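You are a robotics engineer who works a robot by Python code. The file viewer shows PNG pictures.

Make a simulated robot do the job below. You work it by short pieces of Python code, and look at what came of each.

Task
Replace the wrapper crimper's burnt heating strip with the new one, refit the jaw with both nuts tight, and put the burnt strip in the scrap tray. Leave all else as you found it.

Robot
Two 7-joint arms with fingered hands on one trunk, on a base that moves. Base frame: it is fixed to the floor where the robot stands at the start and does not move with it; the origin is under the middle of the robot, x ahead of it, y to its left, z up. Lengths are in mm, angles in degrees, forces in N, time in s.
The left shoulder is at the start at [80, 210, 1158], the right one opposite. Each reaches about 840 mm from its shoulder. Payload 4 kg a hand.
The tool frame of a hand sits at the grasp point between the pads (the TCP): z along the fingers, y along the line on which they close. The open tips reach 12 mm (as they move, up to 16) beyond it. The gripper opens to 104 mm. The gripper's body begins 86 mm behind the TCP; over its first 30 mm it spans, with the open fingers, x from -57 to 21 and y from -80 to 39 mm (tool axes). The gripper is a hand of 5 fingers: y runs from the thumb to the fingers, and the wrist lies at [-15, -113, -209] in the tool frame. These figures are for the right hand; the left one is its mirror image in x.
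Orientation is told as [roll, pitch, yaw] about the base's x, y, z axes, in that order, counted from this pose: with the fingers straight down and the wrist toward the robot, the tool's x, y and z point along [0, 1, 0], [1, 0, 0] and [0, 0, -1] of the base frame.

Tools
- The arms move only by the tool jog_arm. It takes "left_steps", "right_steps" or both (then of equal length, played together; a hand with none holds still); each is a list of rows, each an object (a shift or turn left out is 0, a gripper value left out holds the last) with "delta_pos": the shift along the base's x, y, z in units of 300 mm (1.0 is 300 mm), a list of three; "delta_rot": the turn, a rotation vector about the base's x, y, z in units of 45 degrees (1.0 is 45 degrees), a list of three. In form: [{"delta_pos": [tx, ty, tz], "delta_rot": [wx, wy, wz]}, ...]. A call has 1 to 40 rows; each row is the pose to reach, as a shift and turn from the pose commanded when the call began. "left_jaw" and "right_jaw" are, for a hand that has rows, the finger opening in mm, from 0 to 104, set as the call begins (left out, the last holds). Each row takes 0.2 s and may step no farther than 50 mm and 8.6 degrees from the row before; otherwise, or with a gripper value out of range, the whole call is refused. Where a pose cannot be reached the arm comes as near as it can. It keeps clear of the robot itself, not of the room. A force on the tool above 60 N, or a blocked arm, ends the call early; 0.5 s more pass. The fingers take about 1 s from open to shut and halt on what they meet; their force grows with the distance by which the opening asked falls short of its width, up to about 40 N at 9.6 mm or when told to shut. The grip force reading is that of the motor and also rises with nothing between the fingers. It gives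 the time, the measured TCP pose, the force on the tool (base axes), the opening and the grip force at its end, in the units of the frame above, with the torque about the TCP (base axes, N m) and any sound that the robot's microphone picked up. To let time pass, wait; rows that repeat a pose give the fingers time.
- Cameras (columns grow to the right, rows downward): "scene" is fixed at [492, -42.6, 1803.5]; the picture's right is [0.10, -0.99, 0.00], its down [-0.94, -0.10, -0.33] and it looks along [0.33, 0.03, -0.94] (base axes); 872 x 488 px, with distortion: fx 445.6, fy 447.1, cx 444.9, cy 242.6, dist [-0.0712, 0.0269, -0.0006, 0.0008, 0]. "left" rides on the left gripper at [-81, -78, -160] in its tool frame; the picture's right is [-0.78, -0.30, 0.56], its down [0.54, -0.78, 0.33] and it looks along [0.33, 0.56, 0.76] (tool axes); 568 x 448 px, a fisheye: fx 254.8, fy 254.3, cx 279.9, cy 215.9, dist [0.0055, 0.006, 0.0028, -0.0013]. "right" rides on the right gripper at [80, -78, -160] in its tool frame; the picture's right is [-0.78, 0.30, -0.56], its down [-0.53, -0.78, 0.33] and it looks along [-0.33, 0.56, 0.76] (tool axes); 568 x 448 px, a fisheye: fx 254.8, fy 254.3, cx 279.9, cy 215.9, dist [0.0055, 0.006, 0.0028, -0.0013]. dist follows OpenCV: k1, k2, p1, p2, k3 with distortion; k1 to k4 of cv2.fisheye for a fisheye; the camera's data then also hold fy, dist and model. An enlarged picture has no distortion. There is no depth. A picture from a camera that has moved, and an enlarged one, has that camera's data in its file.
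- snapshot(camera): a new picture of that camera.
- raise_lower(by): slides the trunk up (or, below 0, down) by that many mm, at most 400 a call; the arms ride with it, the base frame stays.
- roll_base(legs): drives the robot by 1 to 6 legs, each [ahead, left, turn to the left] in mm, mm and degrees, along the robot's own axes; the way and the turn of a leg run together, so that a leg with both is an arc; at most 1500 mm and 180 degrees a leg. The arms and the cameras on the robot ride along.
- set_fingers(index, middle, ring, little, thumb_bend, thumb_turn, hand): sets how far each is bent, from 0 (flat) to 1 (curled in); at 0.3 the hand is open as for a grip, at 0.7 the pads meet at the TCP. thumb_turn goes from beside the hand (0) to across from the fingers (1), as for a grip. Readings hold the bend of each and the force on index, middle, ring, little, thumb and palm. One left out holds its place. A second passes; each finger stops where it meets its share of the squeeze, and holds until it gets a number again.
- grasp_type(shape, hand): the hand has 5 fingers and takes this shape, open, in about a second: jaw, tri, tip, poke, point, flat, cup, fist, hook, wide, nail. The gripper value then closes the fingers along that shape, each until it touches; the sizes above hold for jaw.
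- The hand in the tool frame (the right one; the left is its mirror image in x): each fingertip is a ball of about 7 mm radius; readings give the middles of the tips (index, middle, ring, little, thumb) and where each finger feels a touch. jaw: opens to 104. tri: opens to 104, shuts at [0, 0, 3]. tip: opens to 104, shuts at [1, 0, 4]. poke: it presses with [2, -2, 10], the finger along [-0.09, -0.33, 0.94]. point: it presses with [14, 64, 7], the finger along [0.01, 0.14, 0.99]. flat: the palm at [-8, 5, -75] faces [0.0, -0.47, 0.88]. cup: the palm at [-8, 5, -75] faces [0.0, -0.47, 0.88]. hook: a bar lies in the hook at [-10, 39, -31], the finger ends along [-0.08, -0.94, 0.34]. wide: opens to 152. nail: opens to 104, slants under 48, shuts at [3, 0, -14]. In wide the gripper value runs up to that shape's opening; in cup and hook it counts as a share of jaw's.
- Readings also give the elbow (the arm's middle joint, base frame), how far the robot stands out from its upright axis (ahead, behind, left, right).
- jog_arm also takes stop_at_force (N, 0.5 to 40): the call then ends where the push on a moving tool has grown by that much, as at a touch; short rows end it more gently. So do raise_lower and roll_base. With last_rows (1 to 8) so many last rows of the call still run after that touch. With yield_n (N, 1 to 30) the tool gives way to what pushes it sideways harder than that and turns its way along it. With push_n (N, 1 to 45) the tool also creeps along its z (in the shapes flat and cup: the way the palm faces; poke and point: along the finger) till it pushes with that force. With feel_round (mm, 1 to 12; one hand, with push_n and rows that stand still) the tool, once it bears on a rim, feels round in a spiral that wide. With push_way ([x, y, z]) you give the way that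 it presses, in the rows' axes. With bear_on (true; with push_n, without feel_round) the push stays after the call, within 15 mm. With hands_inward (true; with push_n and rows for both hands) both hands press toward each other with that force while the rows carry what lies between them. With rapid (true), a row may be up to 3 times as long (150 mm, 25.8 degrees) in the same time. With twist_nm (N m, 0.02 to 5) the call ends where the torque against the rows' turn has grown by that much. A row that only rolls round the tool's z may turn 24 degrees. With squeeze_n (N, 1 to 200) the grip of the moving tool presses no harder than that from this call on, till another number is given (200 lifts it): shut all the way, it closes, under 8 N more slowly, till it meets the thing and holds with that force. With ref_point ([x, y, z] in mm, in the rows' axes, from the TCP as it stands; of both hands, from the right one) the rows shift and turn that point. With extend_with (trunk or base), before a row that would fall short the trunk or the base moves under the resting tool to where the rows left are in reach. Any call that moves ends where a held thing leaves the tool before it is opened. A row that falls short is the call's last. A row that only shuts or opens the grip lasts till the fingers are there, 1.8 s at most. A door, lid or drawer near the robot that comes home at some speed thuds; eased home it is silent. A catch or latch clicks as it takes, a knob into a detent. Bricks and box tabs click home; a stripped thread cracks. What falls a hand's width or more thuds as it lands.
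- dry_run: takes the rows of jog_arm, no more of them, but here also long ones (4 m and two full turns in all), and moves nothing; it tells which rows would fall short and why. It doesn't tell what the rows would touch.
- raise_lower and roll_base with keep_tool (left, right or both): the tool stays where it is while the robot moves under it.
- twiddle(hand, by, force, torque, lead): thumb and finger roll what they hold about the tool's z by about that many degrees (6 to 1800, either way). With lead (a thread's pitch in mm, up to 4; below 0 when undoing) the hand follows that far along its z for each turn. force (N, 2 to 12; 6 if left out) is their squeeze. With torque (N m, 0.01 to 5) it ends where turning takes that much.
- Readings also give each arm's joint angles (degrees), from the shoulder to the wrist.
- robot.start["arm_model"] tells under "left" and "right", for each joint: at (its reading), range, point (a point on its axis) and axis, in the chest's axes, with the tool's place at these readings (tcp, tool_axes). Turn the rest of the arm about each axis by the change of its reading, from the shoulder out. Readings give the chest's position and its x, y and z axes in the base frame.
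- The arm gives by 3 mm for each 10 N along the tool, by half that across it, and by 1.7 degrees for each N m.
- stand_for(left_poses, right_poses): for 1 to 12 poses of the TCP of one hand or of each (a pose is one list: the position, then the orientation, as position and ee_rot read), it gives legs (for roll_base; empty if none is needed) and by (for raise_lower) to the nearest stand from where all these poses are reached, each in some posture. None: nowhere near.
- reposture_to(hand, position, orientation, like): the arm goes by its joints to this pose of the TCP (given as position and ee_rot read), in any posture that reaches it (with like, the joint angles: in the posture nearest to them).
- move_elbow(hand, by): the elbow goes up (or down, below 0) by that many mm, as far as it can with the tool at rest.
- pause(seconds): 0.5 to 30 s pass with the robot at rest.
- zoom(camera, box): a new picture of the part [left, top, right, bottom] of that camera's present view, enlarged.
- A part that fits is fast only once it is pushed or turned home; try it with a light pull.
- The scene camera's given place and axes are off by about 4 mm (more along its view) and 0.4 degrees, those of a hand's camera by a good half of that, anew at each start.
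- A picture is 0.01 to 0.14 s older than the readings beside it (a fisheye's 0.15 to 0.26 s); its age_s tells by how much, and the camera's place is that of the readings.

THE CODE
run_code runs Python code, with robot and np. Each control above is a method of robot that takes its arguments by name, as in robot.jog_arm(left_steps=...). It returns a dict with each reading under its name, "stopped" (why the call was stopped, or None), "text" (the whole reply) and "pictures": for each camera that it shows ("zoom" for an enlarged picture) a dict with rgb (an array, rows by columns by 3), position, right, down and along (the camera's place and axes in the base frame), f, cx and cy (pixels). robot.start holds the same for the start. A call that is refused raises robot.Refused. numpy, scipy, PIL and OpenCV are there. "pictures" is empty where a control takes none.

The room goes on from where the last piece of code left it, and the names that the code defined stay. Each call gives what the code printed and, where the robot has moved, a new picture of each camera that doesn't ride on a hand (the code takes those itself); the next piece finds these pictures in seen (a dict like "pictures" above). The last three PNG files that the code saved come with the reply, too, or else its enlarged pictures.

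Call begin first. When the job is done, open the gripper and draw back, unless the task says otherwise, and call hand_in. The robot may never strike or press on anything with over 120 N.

Request:
begin()

```text
The code runs in /workdir/runs/start0.
clock: 0.0
left_position: [528.7, 220.1, 1005.4]
left_ee_rot: [0.1, 0.1, 0.0]
left_force: [-0.1, 0.3, 0.1]
left_moment: [0.0, 0.02, 0.03]
left_gripper_width: 103.8
left_grip_force: 0.0
left_shape: jaw
left_bend: [0.3, 0.3, 0.3, 0.3, 0.3, 0.97]
left_finger forces: [0.0, 0.0, 0.1, 0.1, 0.0, 0.1]
left_fingertips: [[-5.6, 58.1, 2.9], [10.2, 59.3, 4.6], [28.0, 59.8, -0.3], [43.3, 57.2, -18.7], [0.4, -58.3, 2.2]]
left_joint angles: [6.7, 47.9, -2.8, 104.0, 5.0, -114.7, -0.5]
left_elbow: [286.6, 234.9, 943.5]
right_position: [488.3, -271.8, 1094.7]
right_ee_rot: [0.0, 0.2, 0.1]
right_force: [-0.4, -0.4, -0.6]
right_moment: [0.01, 0.0, -0.01]
right_gripper_width: 103.5
right_grip_force: 0.0
right_shape: jaw
right_bend: [0.3, 0.3, 0.3, 0.3, 0.3, 0.97]
right_finger forces: [0.0, 0.1, 0.0, 0.0, 0.0, 0.0]
right_fingertips: [[5.8, 57.8, 2.9], [-11.0, 59.2, 4.2], [-28.8, 59.0, 0.2], [-42.6, 56.5, -19.3], [0.2, -59.0, 1.9]]
right_joint angles: [45.0, 72.9, -35.2, 104.8, 52.4, -115.4, 26.5]
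right_elbow: [269.5, -418.2, 1053.2]
trunk travel left (down, up): [-533.0, 307.0]
robot x, y, heading: [1.2, 1.7, 0.0]
stands out: [605.0, 270.0, 283.0, 493.0]
chest position: [3.4, 0.4, 1157.9]
chest axes: [[1.0, 0.0, -0.0028], [0.0, 1.0, 0.0005], [0.0028, -0.0005, 1.0]]
at 0 s; pictures: scene
```

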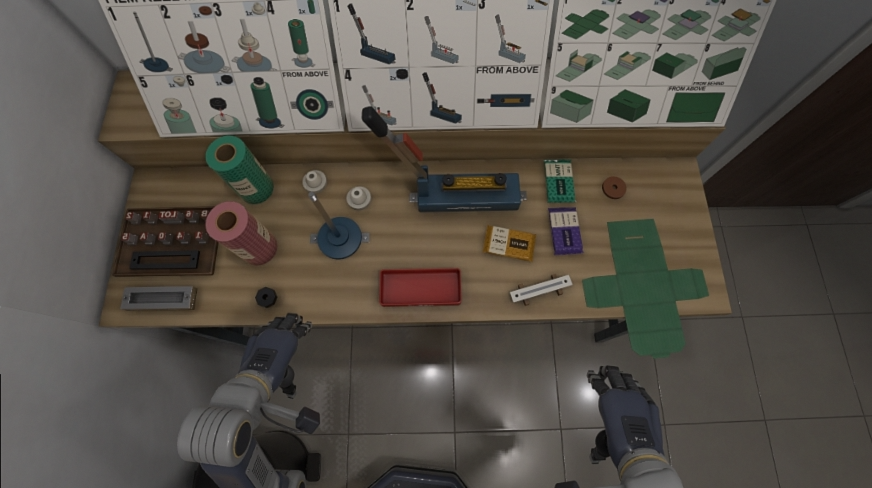

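```python
from PIL import Image
import json
def sv(p,name,scale=1):
    im=Image.fromarray(np.asarray(p['rgb']).astype(np.uint8))
    if scale!=1: im=im.resize((int(im.width*scale),int(im.height*scale)),Image.LANCZOS)
    im.save(name)
print(robot.start.keys())
print({k:v for k,v in robot.start['pictures']['scene'].items() if k!='rgb'})
print(robot.start['arm_model'])
r=robot.zoom(camera='scene',box=[330,0,560,135]); sv(r['pictures']['zoom'],'a.png')
print({k:v for k,v in r['pictures']['zoom'].items() if k!='rgb'}, r['pictures']['zoom']['rgb'].shape)
r=robot.zoom(camera='scene',box=[350,100,550,230]); sv(r['pictures']['zoom'],'b.png')
r=robot.zoom(camera='scene',box=[370,210,600,330]); sv(r['pictures']['zoom'],'c.png')
```

```text
dict_keys(['stopped', 'text', 'clock', 'left_position', 'left_ee_rot', 'left_force', 'left_moment', 'left_gripper_width', 'left_grip_force', 'left_shape', 'left_bend', 'left_finger forces', 'left_fingertips', 'left_joint angles', 'left_elbow', 'right_position', 'right_ee_rot', 'right_force', 'right_moment', 'right_gripper_width', 'right_grip_force', 'right_shape', 'right_bend', 'right_finger forces', 'right_fingertips', 'right_joint angles', 'right_elbow', 'trunk travel left (down, up)', 'robot x, y, heading', 'stands out', 'chest position', 'chest axes', 'pictures', 'arm_model'])
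{'position': array([ 492. ,  -42.6, 1803.5]), 'right': array([ 0.1043, -0.9945,  0.    ]), 'down': array([-0.9378, -0.0984, -0.3329]), 'along': array([ 0.331 ,  0.0347, -0.943 ]), 'f': 445.6, 'cx': 444.9, 'cy': 242.6, 'fy': 447.1, 'dist': array([-0.0712,  0.0269, -0.0006,  0.0008,  0.    ]), 'model': 'radial', 'age_s': 0.102}
{'left': {'at': [6.7, 47.94, -2.83, 103.99, 5.04, -114.72, -0.46], 'range': [[-107.0, 107.0], [-66.0, 124.0], [-147.0, 147.0], [2.0, 147.0], [-164.0, 164.0], [-115.0, 115.0], [-172.0, 172.0]], 'point': [[76.6, 210.6, 70.2], [76.8, 210.5, 0.2], [143.3, 218.3, -59.9], [285.2, 235.9, -215.0], [312.7, 234.8, -120.9], [408.5, 236.3, 59.2], [450.9, 236.3, 3.5]], 'axis': [[-0.0028, 0.0005, 1.0], [0.1167, -0.9932, 0.0008], [-0.7392, -0.0863, 0.6679], [0.0838, -0.9958, -0.036], [-0.4697, -0.0076, -0.8828], [0.0063, -1.0, 0.0053], [-0.6054, 0.0004, 0.7959]], 'slides': [False, False, False, False, False, False, False], 'tcp': [522.9, 221.2, -149.5], 'tool_axes': [[0.0001, 1.0, -0.0004], [1.0, -0.0001, 0.0045], [0.0045, -0.0004, -1.0]]}, 'right': {'at': [45.02, 72.91, -35.19, 104.77, 52.43, -115.43, 26.45], 'range': [[-107.0, 107.0], [-66.0, 124.0], [-147.0, 147.0], [2.0, 147.0], [-164.0, 164.0], [-115.0, 115.0], [-172.0, 172.0]], 'point': [[76.6, -209.4, 70.4], [76.8, -209.5, 0.4], [137.7, -270.3, -25.8], [268.2, -417.1, -102.7], [289.0, -366.6, -21.3], [367.3, -284.5, 148.3], [409.7, -284.6, 92.6]], 'axis': [[0.0028, -0.0005, -1.0], [-0.7074, -0.7068, -0.0016], [0.6765, -0.6763, -0.2916], [-0.46, -0.6972, 0.5499], [0.3838, 0.4023, 0.8312], [0.3542, -0.8954, 0.2699], [0.6054, -0.0004, -0.7959]], 'slides': [False, False, False, False, False, False, False], 'tcp': [481.7, -269.6, -60.4], 'tool_axes': [[0.0004, 1.0, -0.0002], [1.0, -0.0004, 0.0045], [0.0045, -0.0002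, -1.0]]}}
{'position': array([ 492. ,  -42.6, 1803.5]), 'right': array([ 0.1043, -0.9945,  0.    ]), 'down': array([-0.9378, -0.0984, -0.3329]), 'along': array([ 0.331 ,  0.0347, -0.943 ]), 'f': 1554.8, 'cx': 436.2, 'cy': 862.8, 'age_s': 0.102} (487, 872, 3)
at 0 s; pictures: a.png, b.png, c.png
```

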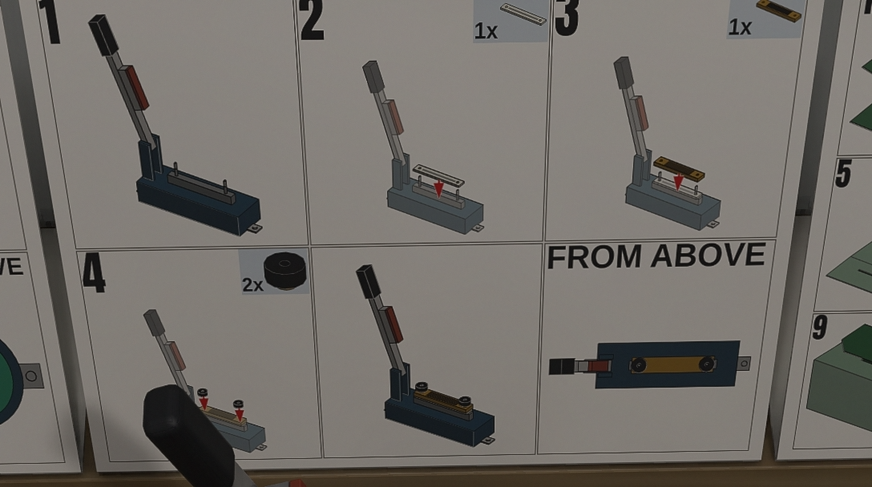

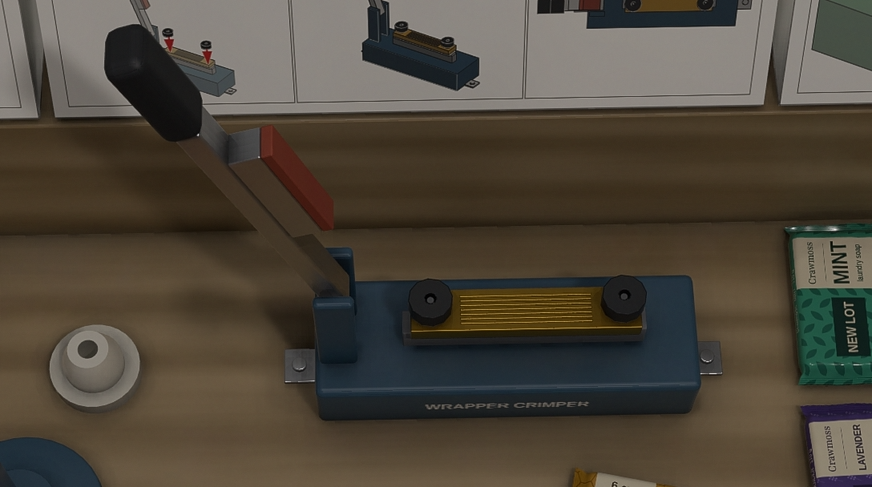

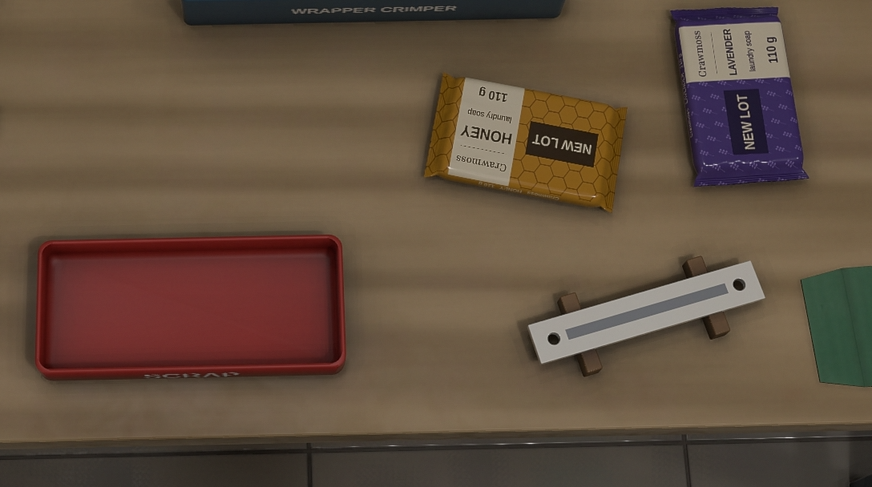

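```python
r=robot.zoom(camera='scene',box=[425,155,535,215]); sv(r['pictures']['zoom'],'a.png'); Z0=r['pictures']['zoom']
r=robot.snapshot(camera='left'); L0=r['pictures']['left']; sv(L0,'b.png',1.5)
r=robot.snapshot(camera='right'); R0=r['pictures']['right']; sv(R0,'c.png',1.5)
print({k:v for k,v in R0.items() if k!='rgb'})
print({k:v for k,v in L0.items() if k!='rgb'})
S0=robot.start['pictures']['scene']
```

```text
{'position': array([ 407.9, -189.4, 1255.2]), 'right': array([ 0.2953, -0.7768,  0.5562]), 'down': array([-0.7777, -0.5336, -0.3324]), 'along': array([ 0.5551, -0.3344, -0.7616]), 'f': 254.8, 'cx': 279.9, 'cy': 215.9, 'fy': 254.3, 'dist': array([ 0.0055,  0.006 ,  0.0028, -0.0013]), 'model': 'fisheye', 'age_s': 0.226}
{'position': array([ 451.5,  138.9, 1164.2]), 'right': array([-0.2956, -0.7755, -0.5579]), 'down': array([-0.7766,  0.535 , -0.3323]), 'along': array([ 0.5562,  0.335 , -0.7604]), 'f': 254.8, 'cx': 279.9, 'cy': 215.9, 'fy': 254.3, 'dist': array([ 0.0055,  0.006 ,  0.0028, -0.0013]), 'model': 'fisheye', 'age_s': 0.226}
at 0 s; pictures: a.png, b.png, c.png
```

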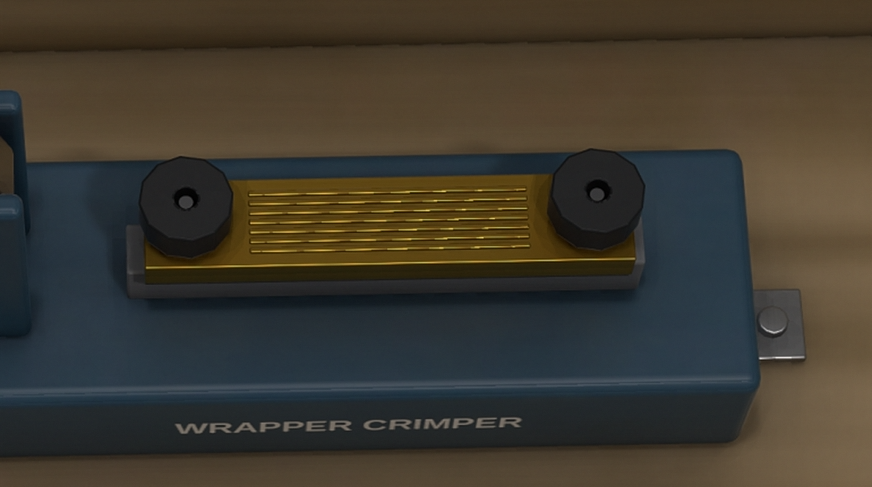

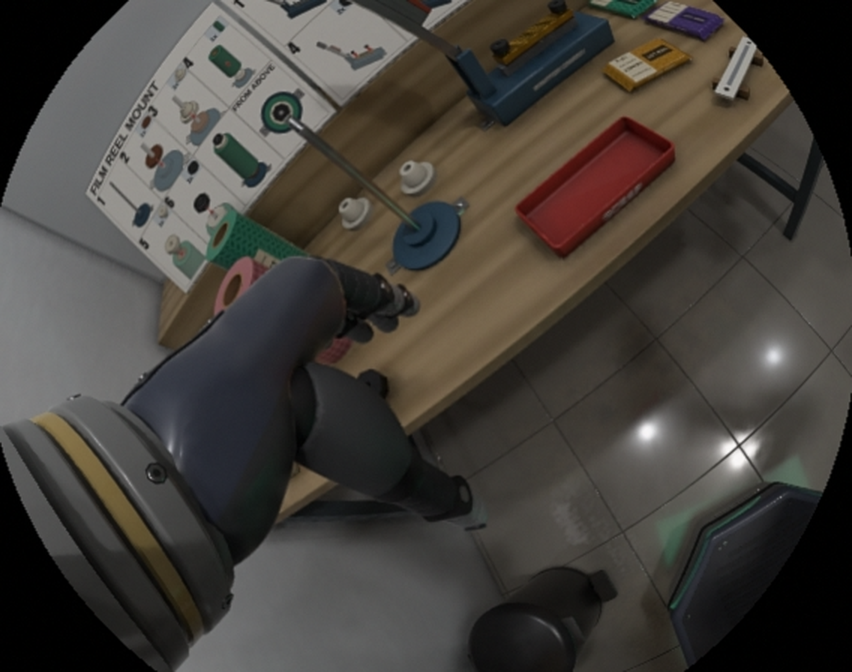

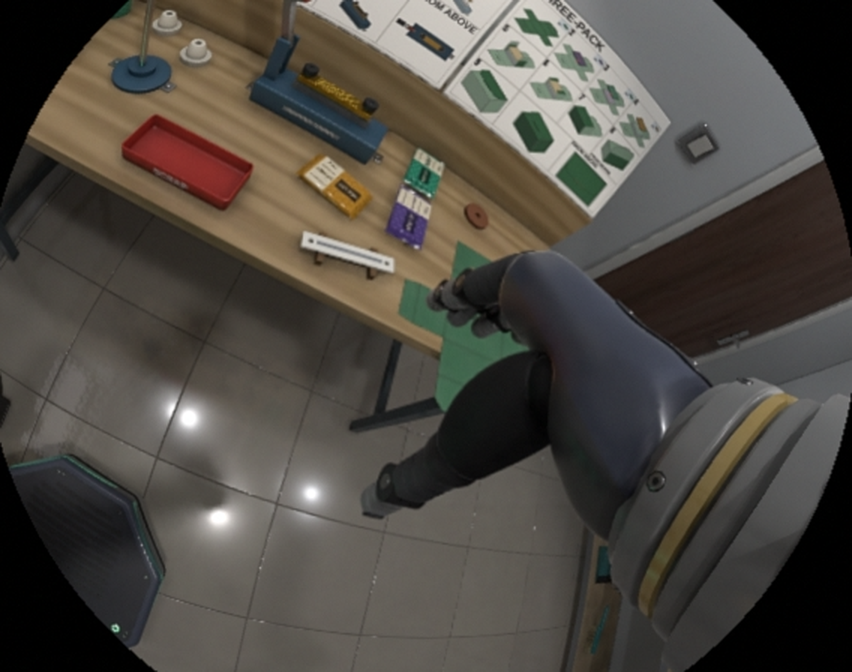

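```python
import cv2
from scipy.spatial.transform import Rotation as Rot
from PIL import ImageDraw
np.set_printoptions(precision=2,suppress=True,linewidth=160)
def camR(p):
    M=np.array([p['right'],p['down'],p['along']],float).T
    U,_,Vt=np.linalg.svd(M); return U@Vt
def Kof(p): return np.array([[p['f'],0,p['cx']],[0,p.get('fy',p['f']),p['cy']],[0,0,1.]])
def ray(p,u,v):
    K=Kof(p); m=p.get('model')
    if m=='fisheye':
        x=(u-K[0,2])/K[0,0]; y=(v-K[1,2])/K[1,1]; td=np.hypot(x,y); k=p['dist']; t=td
        for _ in range(20): t=td/(1+k[0]*t**2+k[1]*t**4+k[2]*t**6+k[3]*t**8)
        d=np.array([np.sin(t)*x/td,np.sin(t)*y/td,np.cos(t)])
    elif m=='radial':
        q=cv2.undistortPoints(np.array([[[u,v]]],float),K,np.array(p['dist']))[0,0]; d=np.array([q[0],q[1],1])
    else:
        d=np.array([(u-K[0,2])/K[0,0],(v-K[1,2])/K[1,1],1])
    d=camR(p)@d
    return np.array(p['position'],float),d/np.linalg.norm(d)
def proj(p,X):
    c=camR(p).T@(np.array(X,float)-np.array(p['position'],float)); K=Kof(p); m=p.get('model')
    if m=='fisheye':
        rr=np.hypot(c[0],c[1]); t=np.arctan2(rr,c[2]); k=p['dist']; td=t*(1+k[0]*t**2+k[1]*t**4+k[2]*t**6+k[3]*t**8)
        return np.array([K[0,0]*td*c[0]/rr+K[0,2],K[1,1]*td*c[1]/rr+K[1,2]])
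    if m=='radial':
        return cv2.projectPoints(c.reshape(1,3),np.zeros(3),np.zeros(3),K,np.array(p['dist']))[0].ravel()
    return np.array([K[0,0]*c[0]/c[2]+K[0,2],K[1,1]*c[1]/c[2]+K[1,2]])
def onz(p,u,v,z):
    o,d=ray(p,u,v); return o+d*(z-o[2])/d[2]
def tri(*obs):
    A=np.zeros((3,3)); b=np.zeros(3); rs=[ray(*o) for o in obs]
    for o,d in rs:
        P=np.eye(3)-np.outer(d,d); A+=P; b+=P@o
    X=np.linalg.solve(A,b)
    return X,np.array([np.linalg.norm(np.cross(X-o,d)) for o,d in rs])
print('nutL',tri((Z0,186,200),(L0,499/1.5,45/1.5),(R0,311/1.5,68/1.5)))
print('nutR',tri((Z0,597,192),(L0,557/1.5,4/1.5),(R0,371/1.5,103/1.5)))
print('strip hole L',tri((S0,516,296),(L0,726/1.5,92/1.5),(R0,310/1.5,241/1.5)))
print('strip hole R',tri((S0,565,281.5),(L0,749/1.5,44/1.5),(R0,387/1.5,263/1.5)))
print('tab R',tri((Z0,773,321),(R0,378/1.5,158/1.5)))
print('tray corner',tri((S0,381,270),(L0,517/1.5,208/1.5),(R0,156/1.5,117/1.5)))
print('tray corner',tri((S0,460,304),(L0,675/1.5,149/1.5),(R0,222/1.5,200/1.5)))
print('rod top',tri((S0,313,196),(L0,290/1.5,118/1.5)))
```

```text
nutL (array([952.25,  -4.83, 912.21]), array([3.2 , 4.22, 1.13]))
nutR (array([ 965.54, -120.39,  913.23]), array([3.89, 5.21, 1.49]))
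strip hole L (array([ 720.22, -179.1 ,  837.89]), array([4.08, 5.02, 1.77]))
strip hole R (array([ 763.3 , -286.73,  841.24]), array([4.54, 5.37, 2.58]))
tab R (array([ 981.17, -184.27,  818.04]), array([1.79, 1.79]))
tray corner (array([749.28, 125.02, 837.84]), array([4.57, 4.72, 0.4 ]))
tray corner (array([687.38, -55.37, 848.18]), array([3.25, 5.05, 2.14]))
rod top (array([ 818.87,  236.82, 1058.45]), array([0.85, 0.85]))
at 0 s; pictures: none, as the robot has not moved
```

```python
for nm,uv in dict(edgeL=(103,324),edgeM=(420,320),edgeR=(731,312),backL=(135,168),backR=(697,157),honey=(510,243),tray=(420,287),cone=(358,197)).items():
    print(nm,onz(S0,*uv,820))
poses=[[952,-5,905,0,0,0],[965,-120,905,0,0,0],[952,-5,980,0,0,0],[965,-120,980,0,0,0],[742,-233,835,0,0,21],[720,30,850,0,0,0],[830,-30,825,0,0,0],[742,-233,950,0,0,21]]
r=robot.stand_for(right_poses=poses); print(r['text'])
r=robot.zoom(camera='left',box=[200,0,420,110]); sv(r['pictures']['zoom'],'a.png')
r=robot.zoom(camera='right',box=[150,0,290,120]); sv(r['pictures']['zoom'],'b.png')
r=robot.zoom(camera='scene',box=[490,260,590,316]); sv(r['pictures']['zoom'],'c.png'); ZS0=r['pictures']['zoom']
```

```text
edgeL [560.54 748.44 820.  ]
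edgeM [651.59  29.52 820.  ]
edgeR [ 738.87 -670.88  820.  ]
backL [955.43 808.48 820.  ]
backR [1135.76 -626.1   820.  ]
honey [ 852.18 -158.17  820.  ]
tray [725.73  38.59 820.  ]
cone [931.95 216.52 820.  ]
legs: [[300.0, 75.0, 0.0]]
by: 0.0
at 0 s; pictures: scene, a.png, b.png, c.png
```

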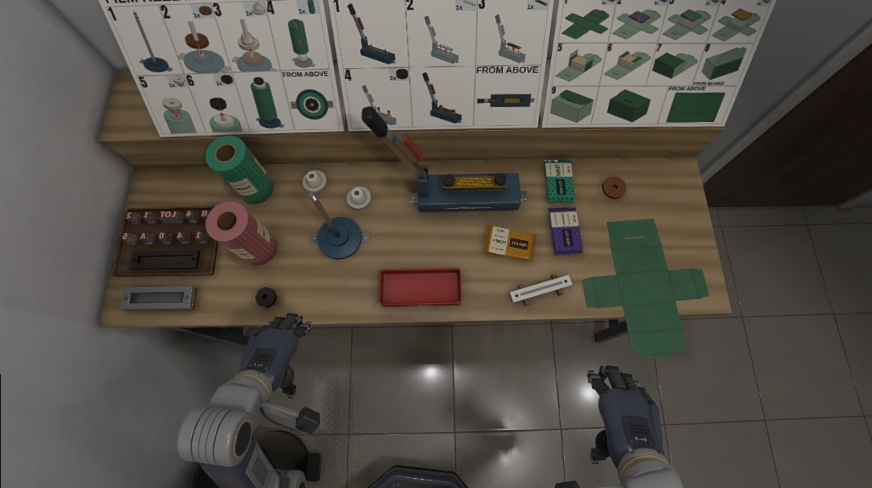

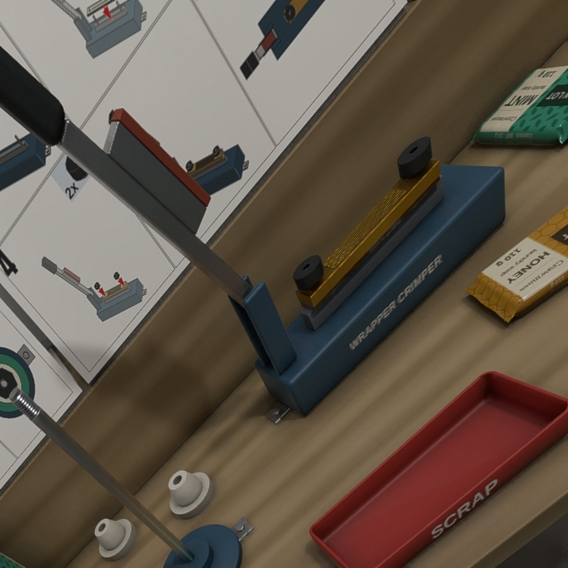

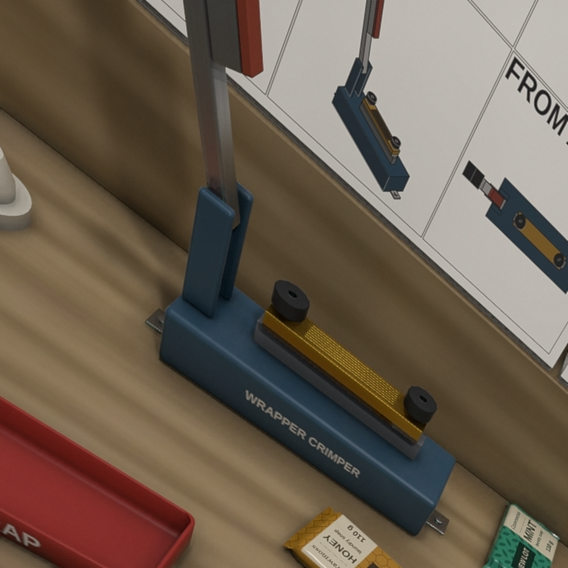

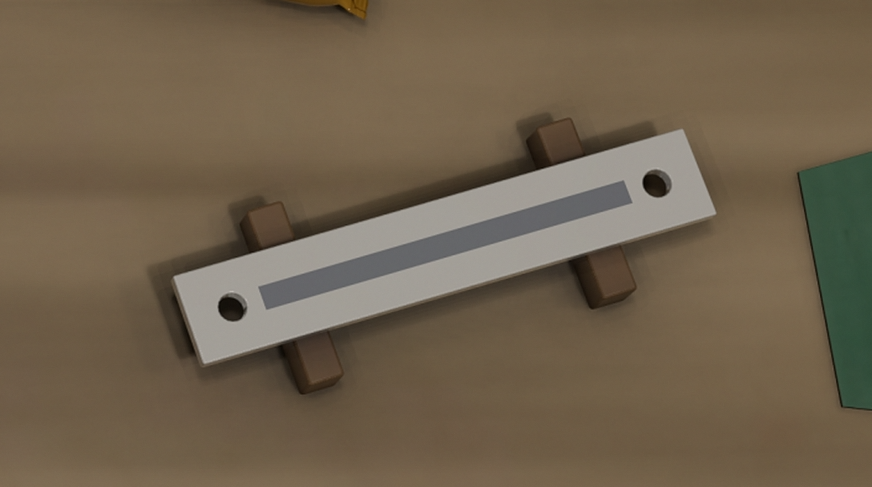

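```python
R00=np.array([[0,1,0],[1,0,0],[0,0,-1.]]).T
def Rtool(rpy): return Rot.from_euler('xyz',rpy,degrees=True).as_matrix()@R00
def rpy_of(R): return Rot.from_matrix(R@R00.T).as_euler('xyz',degrees=True)
ST=dict(robot.start)
def upd(r):
    for k,v in r.items():
        if k not in('pictures','text'): ST[k]=v
    return r
def pose(h): return np.array(ST[h+'_position'],float),np.array(ST[h+'_ee_rot'],float)
def brief(h='right',r=None):
    print(h,'t',ST.get('clock'),'pos',ST[h+'_position'],'rot',ST[h+'_ee_rot'],'F',ST[h+'_force'],'M',ST[h+'_moment'],'w',ST[h+'_gripper_width'],'gf',ST[h+'_grip_force'],'stopped',ST.get('stopped'))
def mkrows(dp,drv=(0,0,0),step=30,astep=6,n=None):
    dp=np.array(dp,float); drv=np.array(drv,float)
    if n is None: n=int(max(1,np.ceil(np.linalg.norm(dp)/step),np.ceil(np.linalg.norm(drv)/astep)))
    return [dict(delta_pos=(dp*(i+1)/n/300).tolist(),delta_rot=(drv*(i+1)/n/45).tolist()) for i in range(n)]
def delta(h,pos,rpy=None):
    p,e=pose(h); dp=np.array(pos,float)-p
    drv=np.zeros(3) if rpy is None else Rot.from_matrix(Rtool(rpy)@Rtool(e).T).as_rotvec(degrees=True)
    return dp,drv
def move(h,dp,drv=(0,0,0),step=30,astep=6,jaw=None,n=None,hold=0,quiet=False,**kw):
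    rows=mkrows(dp,drv,step,astep,n); rows+= [rows[-1]]*hold
    a={h+'_steps':rows}
    if jaw is not None: a[h+'_jaw']=jaw
    r=upd(robot.jog_arm(**a,**kw))
    if not quiet: brief(h)
    return r
def goto(h,pos,rpy=None,**kw):
    dp,drv=delta(h,pos,rpy); return move(h,dp,drv,**kw)
def dry(h,pos,rpy=None):
    dp,drv=delta(h,pos,rpy); r=robot.dry_run(**{h+'_steps':mkrows(dp,drv)}); print(r['text']); return r
def snap(c):
    r=robot.snapshot(camera=c); upd(r); return r['pictures'][c]
def zoomat(c,P,X,half):
    u,v=proj(P,X); H,W=P['rgb'].shape[:2]
    hv=half*H/W if c=='scene' else half
    u=np.clip(u,half,W-half); v=np.clip(v,hv,H-hv)
    r=robot.zoom(camera=c,box=[int(u-half),int(v-hv),int(u+half),int(v+hv)]); return r['pictures']['zoom']
print('bin',onz(S0,275,465,300),'pedal',onz(S0,314,467,20),'base front',onz(S0,420,466,250),'pink',onz(S0,227,220,980))
dry('left',[500,230,1170],[0,0,0])
```

```text
bin [236.57 462.79 300.  ] pedal [200.12 411.21  20.  ] base front [279.69  15.28 250.  ] pink [783.01 432.9  980.  ]
every row is in reach
left fingertips at the last pose, as now bent (base frame): [[557.0, 225.0, 1168.0], [558.0, 242.0, 1167.0], [559.0, 259.0, 1171.0], [556.0, 274.0, 1190.0], [440.0, 231.0, 1169.0]]
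at 0 s; pictures: scene
```

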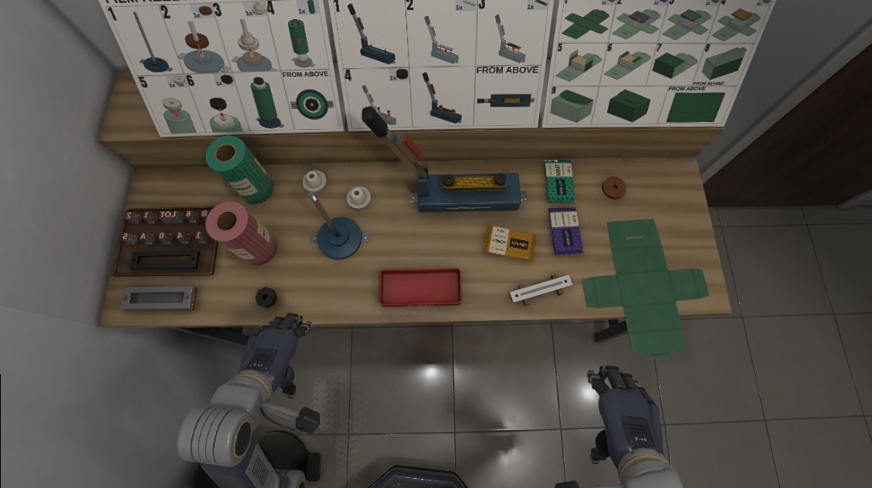

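```python
goto('left',[480,230,1150],[0,0,0])
print(ST['left_joint angles'],ST['left_elbow'],ST['stands out'],ST['chest position'])
AM=robot.start['arm_model']
def fk(h,q,chest=None):
    m=AM[h]; R=np.eye(3); t=np.zeros(3); pts=[]
    for i in range(7):
        a=np.array(m['axis'][i]); a=a/np.linalg.norm(a); p=np.array(m['point'][i])
        pts.append(R@p+t)
        Ri=Rot.from_rotvec(a*np.radians(q[i]-m['at'][i])).as_matrix()
        t=R@(p-Ri@p)+t; R=R@Ri
    c=np.array(ST['chest position'] if chest is None else chest)
    C=np.array(ST['chest axes']).T
    return C@(R@np.array(m['tcp'])+t)+c, C@R@np.array(m['tool_axes']).T, np.array([C@p+c for p in pts])
print(fk('left',ST['left_joint angles'])[0],ST['left_position'])
from scipy.optimize import least_squares
def ik(h,pos,rpy,q0=None,chest=None,w=0.02):
    m=AM[h]; lo,hi=np.array(m['range']).T
    q0=np.clip(np.array(ST[h+'_joint angles'] if q0 is None else q0,float),lo+.5,hi-.5); Rt=Rtool(rpy)
    def f(q):
        p,R,_=fk(h,q,chest)
        return np.r_[p-pos,3*Rot.from_matrix(R@Rt.T).as_rotvec(degrees=True),w*(q-q0),0.3*((q-(lo+hi)/2)/((hi-lo)/2))**8*5]
    s=least_squares(f,q0,bounds=(lo,hi)); return s.x,np.linalg.norm(s.fun[:6]),fk(h,s.x,chest)[2][3]
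for ch in ([303,0,1158],[303,40,1158],[270,20,1158],[303,20,1250]):
    print(ch)
    for p in poses:
        q,e,el=ik('right',np.array(p[:3]),[p[3],p[4],p[5] or 7],chest=ch); print('  ',p,q.round(0),round(e,1),el.round(0))
```

```text
left t 2.4 pos [479.9, 230.4, 1150.2] rot [-0.1, 0.0, 0.0] F [0.2, -0.7, -1.0] M [0.0, -0.01, 0.0] w 103.8 gf 0.1 stopped None
[43.7, 88.4, -38.5, 101.0, 65.0, -115.6, 38.5] [288.9, 426.0, 1130.1] [564.0, 270.0, 503.0, 493.0] [2.7, -0.1, 1153.3]
[ 475.63  230.77 1150.12] [479.9, 230.4, 1150.2]
[303, 0, 1158]
   [952, -5, 905, 0, 0, 0] [  4.  66. -55.  61.  29. -75.  37.] 0.0 [ 647. -244. 1024.]
   [965, -120, 905, 0, 0, 0] [ 19.  62. -53.  66.  33. -74.  24.] 0.0 [ 622. -308. 1009.]
   [952, -5, 980, 0, 0, 0] [  3.  74. -53.  62.  33. -83.  36.] 0.0 [ 663. -241. 1064.]
   [965, -120, 980, 0, 0, 0] [ 18.  71. -50.  67.  37. -82.  24.] 0.0 [ 642. -308. 1049.]
   [742, -233, 835, 0, 0, 21] [ 64.  17. -55. 113.  30. -88. -19.] 0.0 [ 398. -285.  868.]
   [720, 30, 850, 0, 0, 0] [ 12.  44. -77. 107.  11. -97.  64.] 0.0 [ 575. -272.  939.]
   [830, -30, 825, 0, 0, 0] [ 20.  44. -67.  91.  15. -80.  45.] 0.0 [ 563. -296.  936.]
   [742, -233, 950, 0, 0, 21] [ 63.  48. -57. 118.  52. -95.   7.] 0.0 [ 463. -410.  950.]
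[303, 40, 1158]
   [952, -5, 905, 0, 0, 0] [ 10.  64. -55.  66.  30. -76.  33.] 0.0 [ 637. -231. 1015.]
   [965, -120, 905, 0, 0, 0] [ 23.  62. -52.  67.  35. -74.  19.] 0.0 [ 610. -286. 1005.]
   [952, -5, 980, 0, 0, 0] [  9.  72. -52.  66.  34. -83.  33.] 0.0 [ 656. -229. 1055.]
   [965, -120, 980, 0, 0, 0] [ 22.  70. -49.  68.  39. -82.  19.] 0.0 [ 631. -288. 1044.]
   [742, -233, 835, 0, 0, 21] [ 68.  19. -51. 111.  35. -88. -25.] 0.0 [ 398. -256.  871.]
   [720, 30, 850, 0, 0, 0] [ 23.  41. -80. 112.  10. -96.  59.] 0.0 [ 551. -264.  929.]
   [830, -30, 825, 0, 0, 0] [ 28.  41. -68.  94.  16. -79.  39.] 0.0 [ 541. -276.  927.]
   [742, -233, 950, 0, 0, 21] [ 67.  47. -54. 115.  56. -96.  -1.] 0.0 [ 447. -372.  947.]
[270, 20, 1158]
   [952, -5, 905, 0, 0, 0] [  3.  68. -53.  53.  31. -71.  31.] 0.0 [ 620. -222. 1036.]
   [965, -120, 905, 0, 0, 0] [ 17.  66. -50.  56.  35. -69.  18.] 0.0 [ 600. -282. 1025.]
   [952, -5, 980, 0, 0, 0] [  3.  76. -51.  53.  35. -78.  30.] 0.0 [ 634. -219. 1075.]
   [965, -120, 980, 0, 0, 0] [ 16.  74. -48.  56.  39. -77.  18.] 0.0 [ 616. -282. 1063.]
   [742, -233, 835, 0, 0, 21] [ 65.  28. -59. 106.  37. -82. -15.] 0.0 [ 386. -316.  888.]
   [720, 30, 850, 0, 0, 0] [ 16.  44. -74. 104.  12. -93.  58.] 0.0 [ 537. -264.  938.]
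   [830, -30, 825, 0, 0, 0] [ 20.  46. -64.  85.  18. -76.  40.] 0.0 [ 536. -279.  943.]
   [742, -233, 950, 0, 0, 21] [ 59.  49. -53. 110.  52. -94.   1.] 0.0 [ 445. -387.  954.]
[303, 20, 1250]
   [952, -5, 905, 0, 0, 0] [  6.  56. -57.  58.  24. -64.  36.] 0.0 [ 620. -233. 1075.]
   [965, -120, 905, 0, 0, 0] [ 21.  54. -55.  61.  29. -62.  21.] 0.0 [ 593. -288. 1063.]
   [952, -5, 980, 0, 0, 0] [  7.  63. -55.  63.  28. -74.  36.] 0.0 [ 638. -238. 1104.]
   [965, -120, 980, 0, 0, 0] [ 21.  60. -53.  66.  33. -72.  22.] 0.0 [ 611. -296. 1091.]
   [742, -233, 835, 0, 0, 21] [ 53.   3. -34. 102.  25. -76. -40.] 0.0 [ 371. -196.  950.]
   [720, 30, 850, 0, 0, 0] [ 26.  30. -88. 100.  -1. -81.  60.] 0.0 [ 507. -273.  991.]
   [830, -30, 825, 0, 0, 0] [ 25.  33. -70.  83.   7. -65.  42.] 0.0 [ 513. -274.  994.]
   [742, -233, 950, 0, 0, 21] [ 70.  26. -60. 114.  38. -89. -15.] 0.0 [ 405. -309.  975.]
at 2 s; pictures: scene
```

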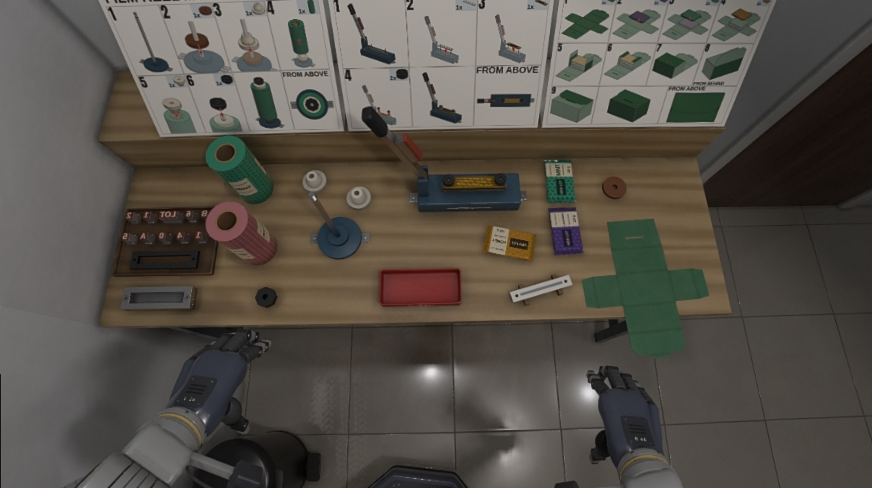

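```python
r=upd(robot.roll_base(legs=[[290,0,0]])); print(r['text'])
r=upd(robot.raise_lower(by=40)); brief('right'); brief('left')
P=snap('right'); sv(P,'a.png',1.5)
P=snap('left'); sv(P,'b.png',1.5)
```

```text
clock: 5.3
left_position: [766.0, 231.5, 1150.3]
left_ee_rot: [-0.1, 0.0, 0.1]
left_force: [-0.4, -0.2, 0.6]
left_moment: [0.0, -0.03, -0.04]
left_gripper_width: 103.8
left_grip_force: 0.0
left_shape: jaw
left_bend: [0.3, 0.3, 0.3, 0.3, 0.3, 0.97]
left_finger forces: [0.1, 0.0, 0.1, 0.0, 0.1, 0.0]
left_fingertips: [[-5.6, 58.1, 2.9], [10.2, 59.3, 4.6], [28.0, 59.8, -0.3], [43.3, 57.2, -18.7], [0.4, -58.3, 2.2]]
left_joint angles: [43.8, 88.4, -38.4, 101.1, 65.0, -115.7, 38.5]
left_elbow: [573.4, 426.6, 1131.8]
right_position: [775.0, -270.3, 1094.4]
right_ee_rot: [0.0, 0.2, 0.2]
right_force: [-0.2, -0.4, 0.0]
right_moment: [0.02, -0.01, -0.02]
right_gripper_width: 103.5
right_grip_force: 0.0
right_shape: jaw
right_bend: [0.3, 0.3, 0.3, 0.3, 0.3, 0.97]
right_finger forces: [0.0, 0.0, 0.0, 0.1, 0.0, 0.1]
right_fingertips: [[5.8, 57.8, 2.9], [-11.0, 59.2, 4.2], [-28.8, 59.0, 0.2], [-42.6, 56.5, -19.3], [0.2, -59.0, 1.9]]
right_joint angles: [44.8, 73.4, -34.9, 104.4, 52.7, -115.8, 26.5]
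right_elbow: [559.6, -419.8, 1054.9]
trunk travel left (down, up): [-530.0, 310.0]
robot x, y, heading: [285.4, 5.2, -0.1]
stands out: [564.0, 270.0, 503.0, 493.0]
chest position: [289.2, 0.3, 1154.6]
chest axes: [[1.0, 0.0015, -0.0026], [-0.0015, 1.0, 0.0], [0.0026, 0.0, 1.0]]
right t 6.4 pos [775.4, -269.6, 1134.4] rot [0.0, 0.2, 0.2] F [0.1, 0.1, 0.4] M [0.02, -0.01, 0.03] w 103.5 gf 0.1 stopped None
left t 6.4 pos [766.0, 230.3, 1189.7] rot [-0.1, 0.0, 0.1] F [0.2, -0.1, -0.3] M [-0.04, -0.01, -0.01] w 103.8 gf 0.0 stopped None
at 6 s; pictures: scene, a.png, b.png
```

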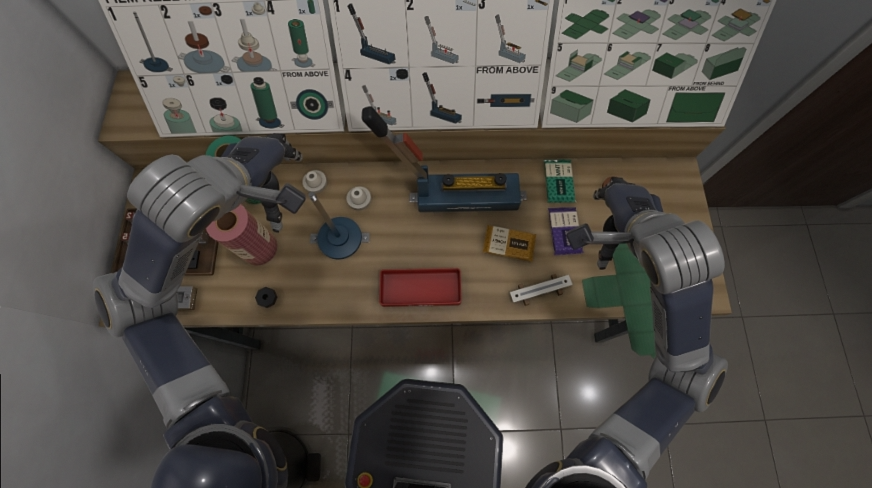

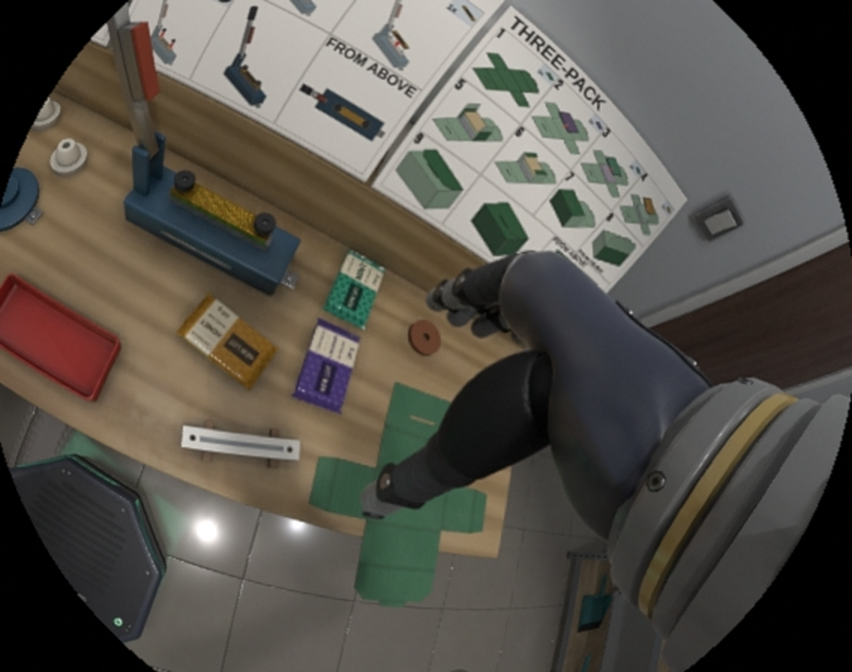

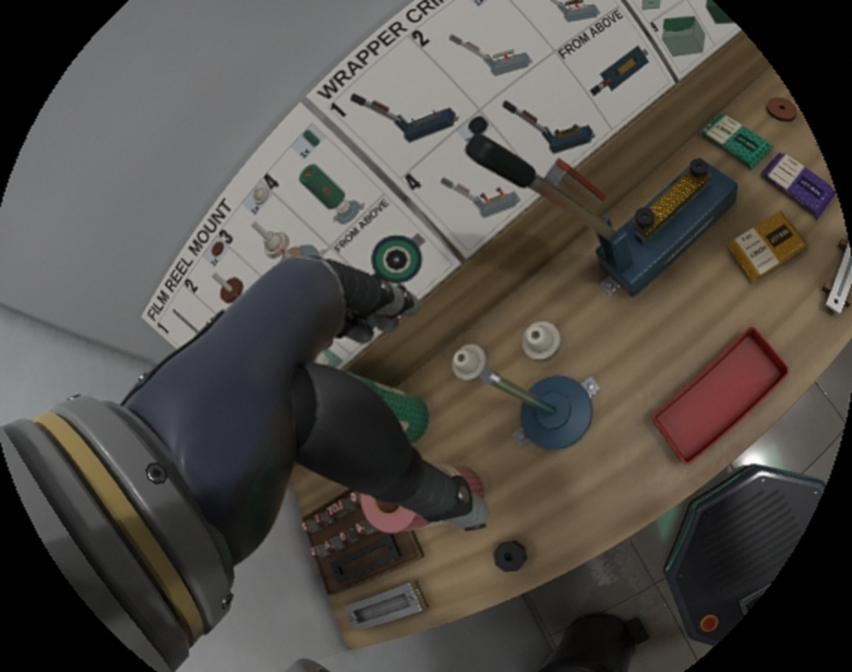

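```python
PL=P
r=robot.zoom(camera='left',box=[195,0,465,180]); sv(r['pictures']['zoom'],'a.png',1.5)
OBS={}
def keep(name,Z,h):
    Z=dict(Z); Z['hand']=h; 
    if h!='scene': Z['tp'],Z['te']=pose(h)
    OBS[name]=Z; return Z
Z=keep('L1',zoomat('left',PL,[958,-62,905],48),'left'); sv(Z,'b.png',1.5)
PR=snap('right'); Z=keep('R1',zoomat('right',PR,[958,-62,905],48),'right'); sv(Z,'c.png',1.5)
print({k:v for k,v in Z.items() if k!='rgb'},Z['rgb'].shape)
```

```text
{'position': array([ 696. , -187.8, 1293.5]), 'right': array([ 0.3 , -0.78,  0.56]), 'down': array([-0.78, -0.54, -0.33]), 'along': array([ 0.55, -0.33, -0.76]), 'f': 937.7, 'cx': 893.9, 'cy': 661.8, 'age_s': 0.211, 'hand': 'right', 'tp': array([ 775.4, -269.6, 1134.4]), 'te': array([0. , 0.2, 0.2])} (568, 568, 3)
at 6 s; pictures: a.png, b.png, c.png
```

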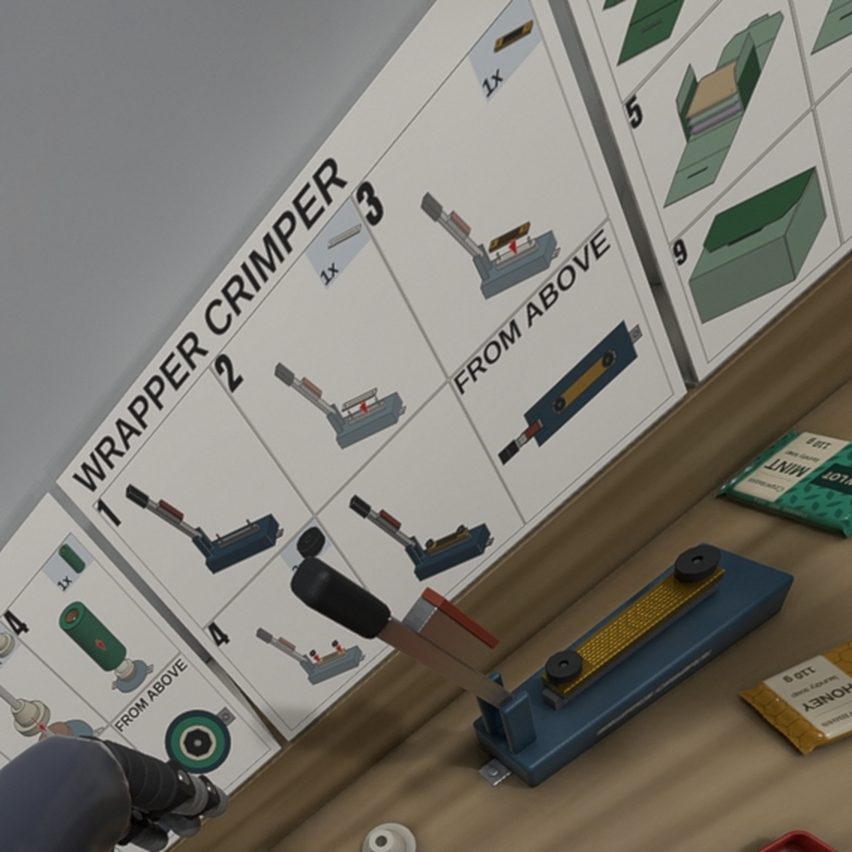

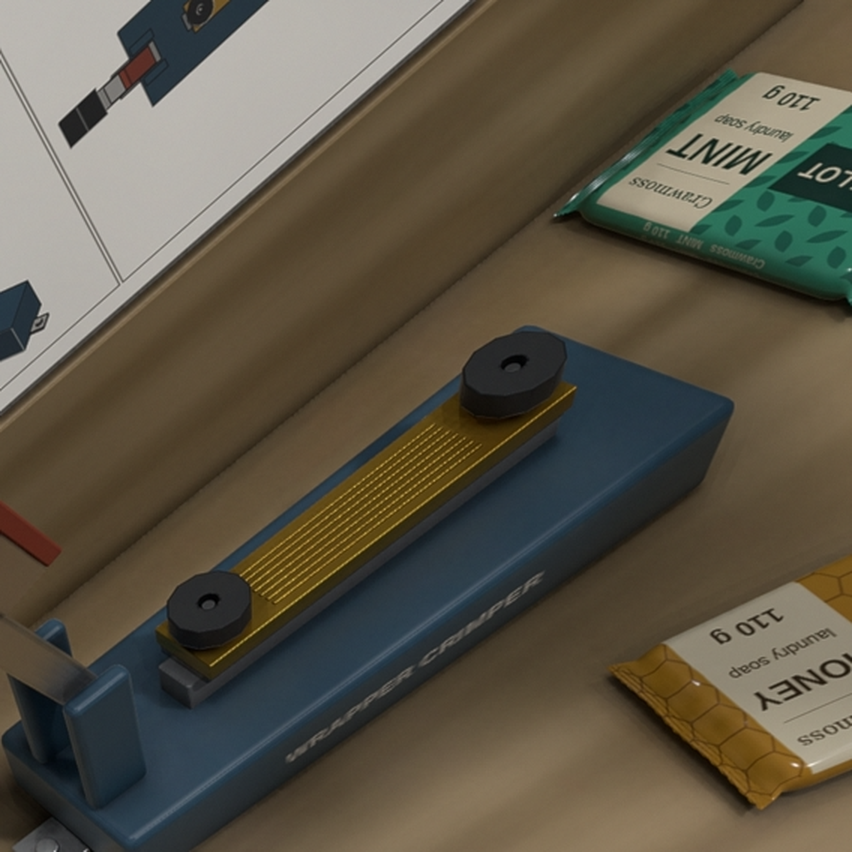

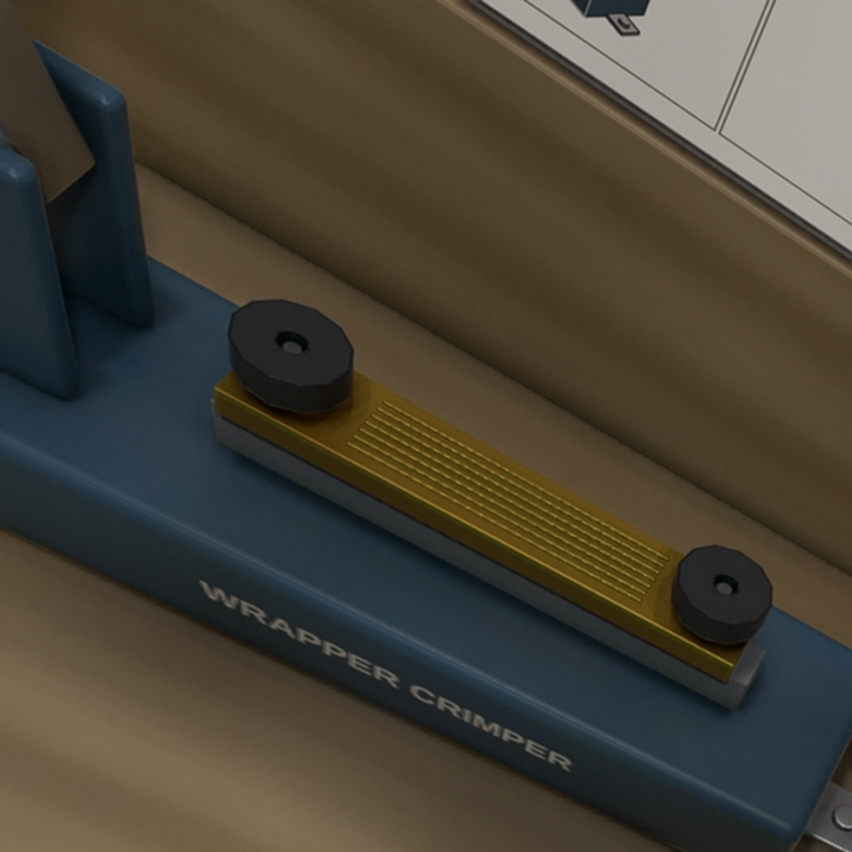

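```python
print('lever top',tri((S0,370,113),(PL,477/1.5,145/1.5)))
print('red pad top',tri((S0,409,137),(PL,561/1.5,162/1.5),(PR,140/1.5,24/1.5)))
print('red pad bottom',tri((S0,423,158),(PL,604/1.5,197/1.5),(PR,153/1.5,97/1.5)))
print('studL',tri((OBS['L1'],208.5/1.5,604/1.5),(OBS['R1'],292/1.5,347/1.5)))
print('studR',tri((OBS['L1'],512/1.5,368/1.5),(OBS['R1'],725/1.5,588/1.5)))
print('hinge top',tri((OBS['L1'],122/1.5,668/1.5),(OBS['R1'],25/1.5,160/1.5)))
print('card bottom corner',tri((S0,539,127),(PR,371/1.5,180/1.5),(PL,668/1.5,84/1.5)))
r=upd(robot.grasp_type(shape='tip',hand='right')); print(r['right_fingertips'],r['right_bend'],r['right_gripper_width'])
goto('right',[900,-130,1020],[0,0,7],jaw=50)
print(ST['right_fingertips'],ST['right_joint angles'])
PR=snap('right'); sv(PR,'a.png',1.5)
Z=keep('R2',zoomat('right',PR,[958,-62,905],70),'right'); sv(Z,'b.png',1.5)
```

```text
lever top (array([ 937.23,  132.77, 1161.22]), array([0.92, 0.92]))
red pad top (array([ 939.88,   73.68, 1089.56]), array([2.85, 2.06, 1.36]))
red pad bottom (array([ 939.64,   46.93, 1014.17]), array([4.31, 6.11, 2.24]))
studL (array([945.83,  -8.12, 916.09]), array([3.03, 3.03]))
studR (array([ 959.26, -122.12,  917.61]), array([3.12, 3.12]))
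hinge top (array([924.9 ,  36.04, 948.24]), array([3.9, 3.9]))
card bottom corner (array([1089.04, -194.16,  950.19]), array([1.68, 5.  , 3.38]))
[[0.5, 57.5, 2.7], [-9.2, -4.2, -45.8], [-24.4, -6.8, -51.6], [-37.8, -10.1, -55.1], [0.2, -59.0, 1.9]] [0.31, 0.92, 0.93, 0.92, 0.3, 0.97] 102.6
right t 10.0 pos [899.0, -127.9, 1022.7] rot [0.1, -0.3, 6.8] F [-0.1, -0.4, 0.7] M [0.0, 0.02, 0.01] w 49.6 gf 0.1 stopped None
[[-0.1, 32.2, 3.8], [-8.8, -4.8, -47.1], [-25.3, -7.1, -54.6], [-37.0, -8.2, -61.2], [0.1, -33.1, 3.4]] [27.4, 71.3, -58.2, 83.3, 43.1, -86.3, 32.9]
at 10 s; pictures: scene, a.png, b.png
```

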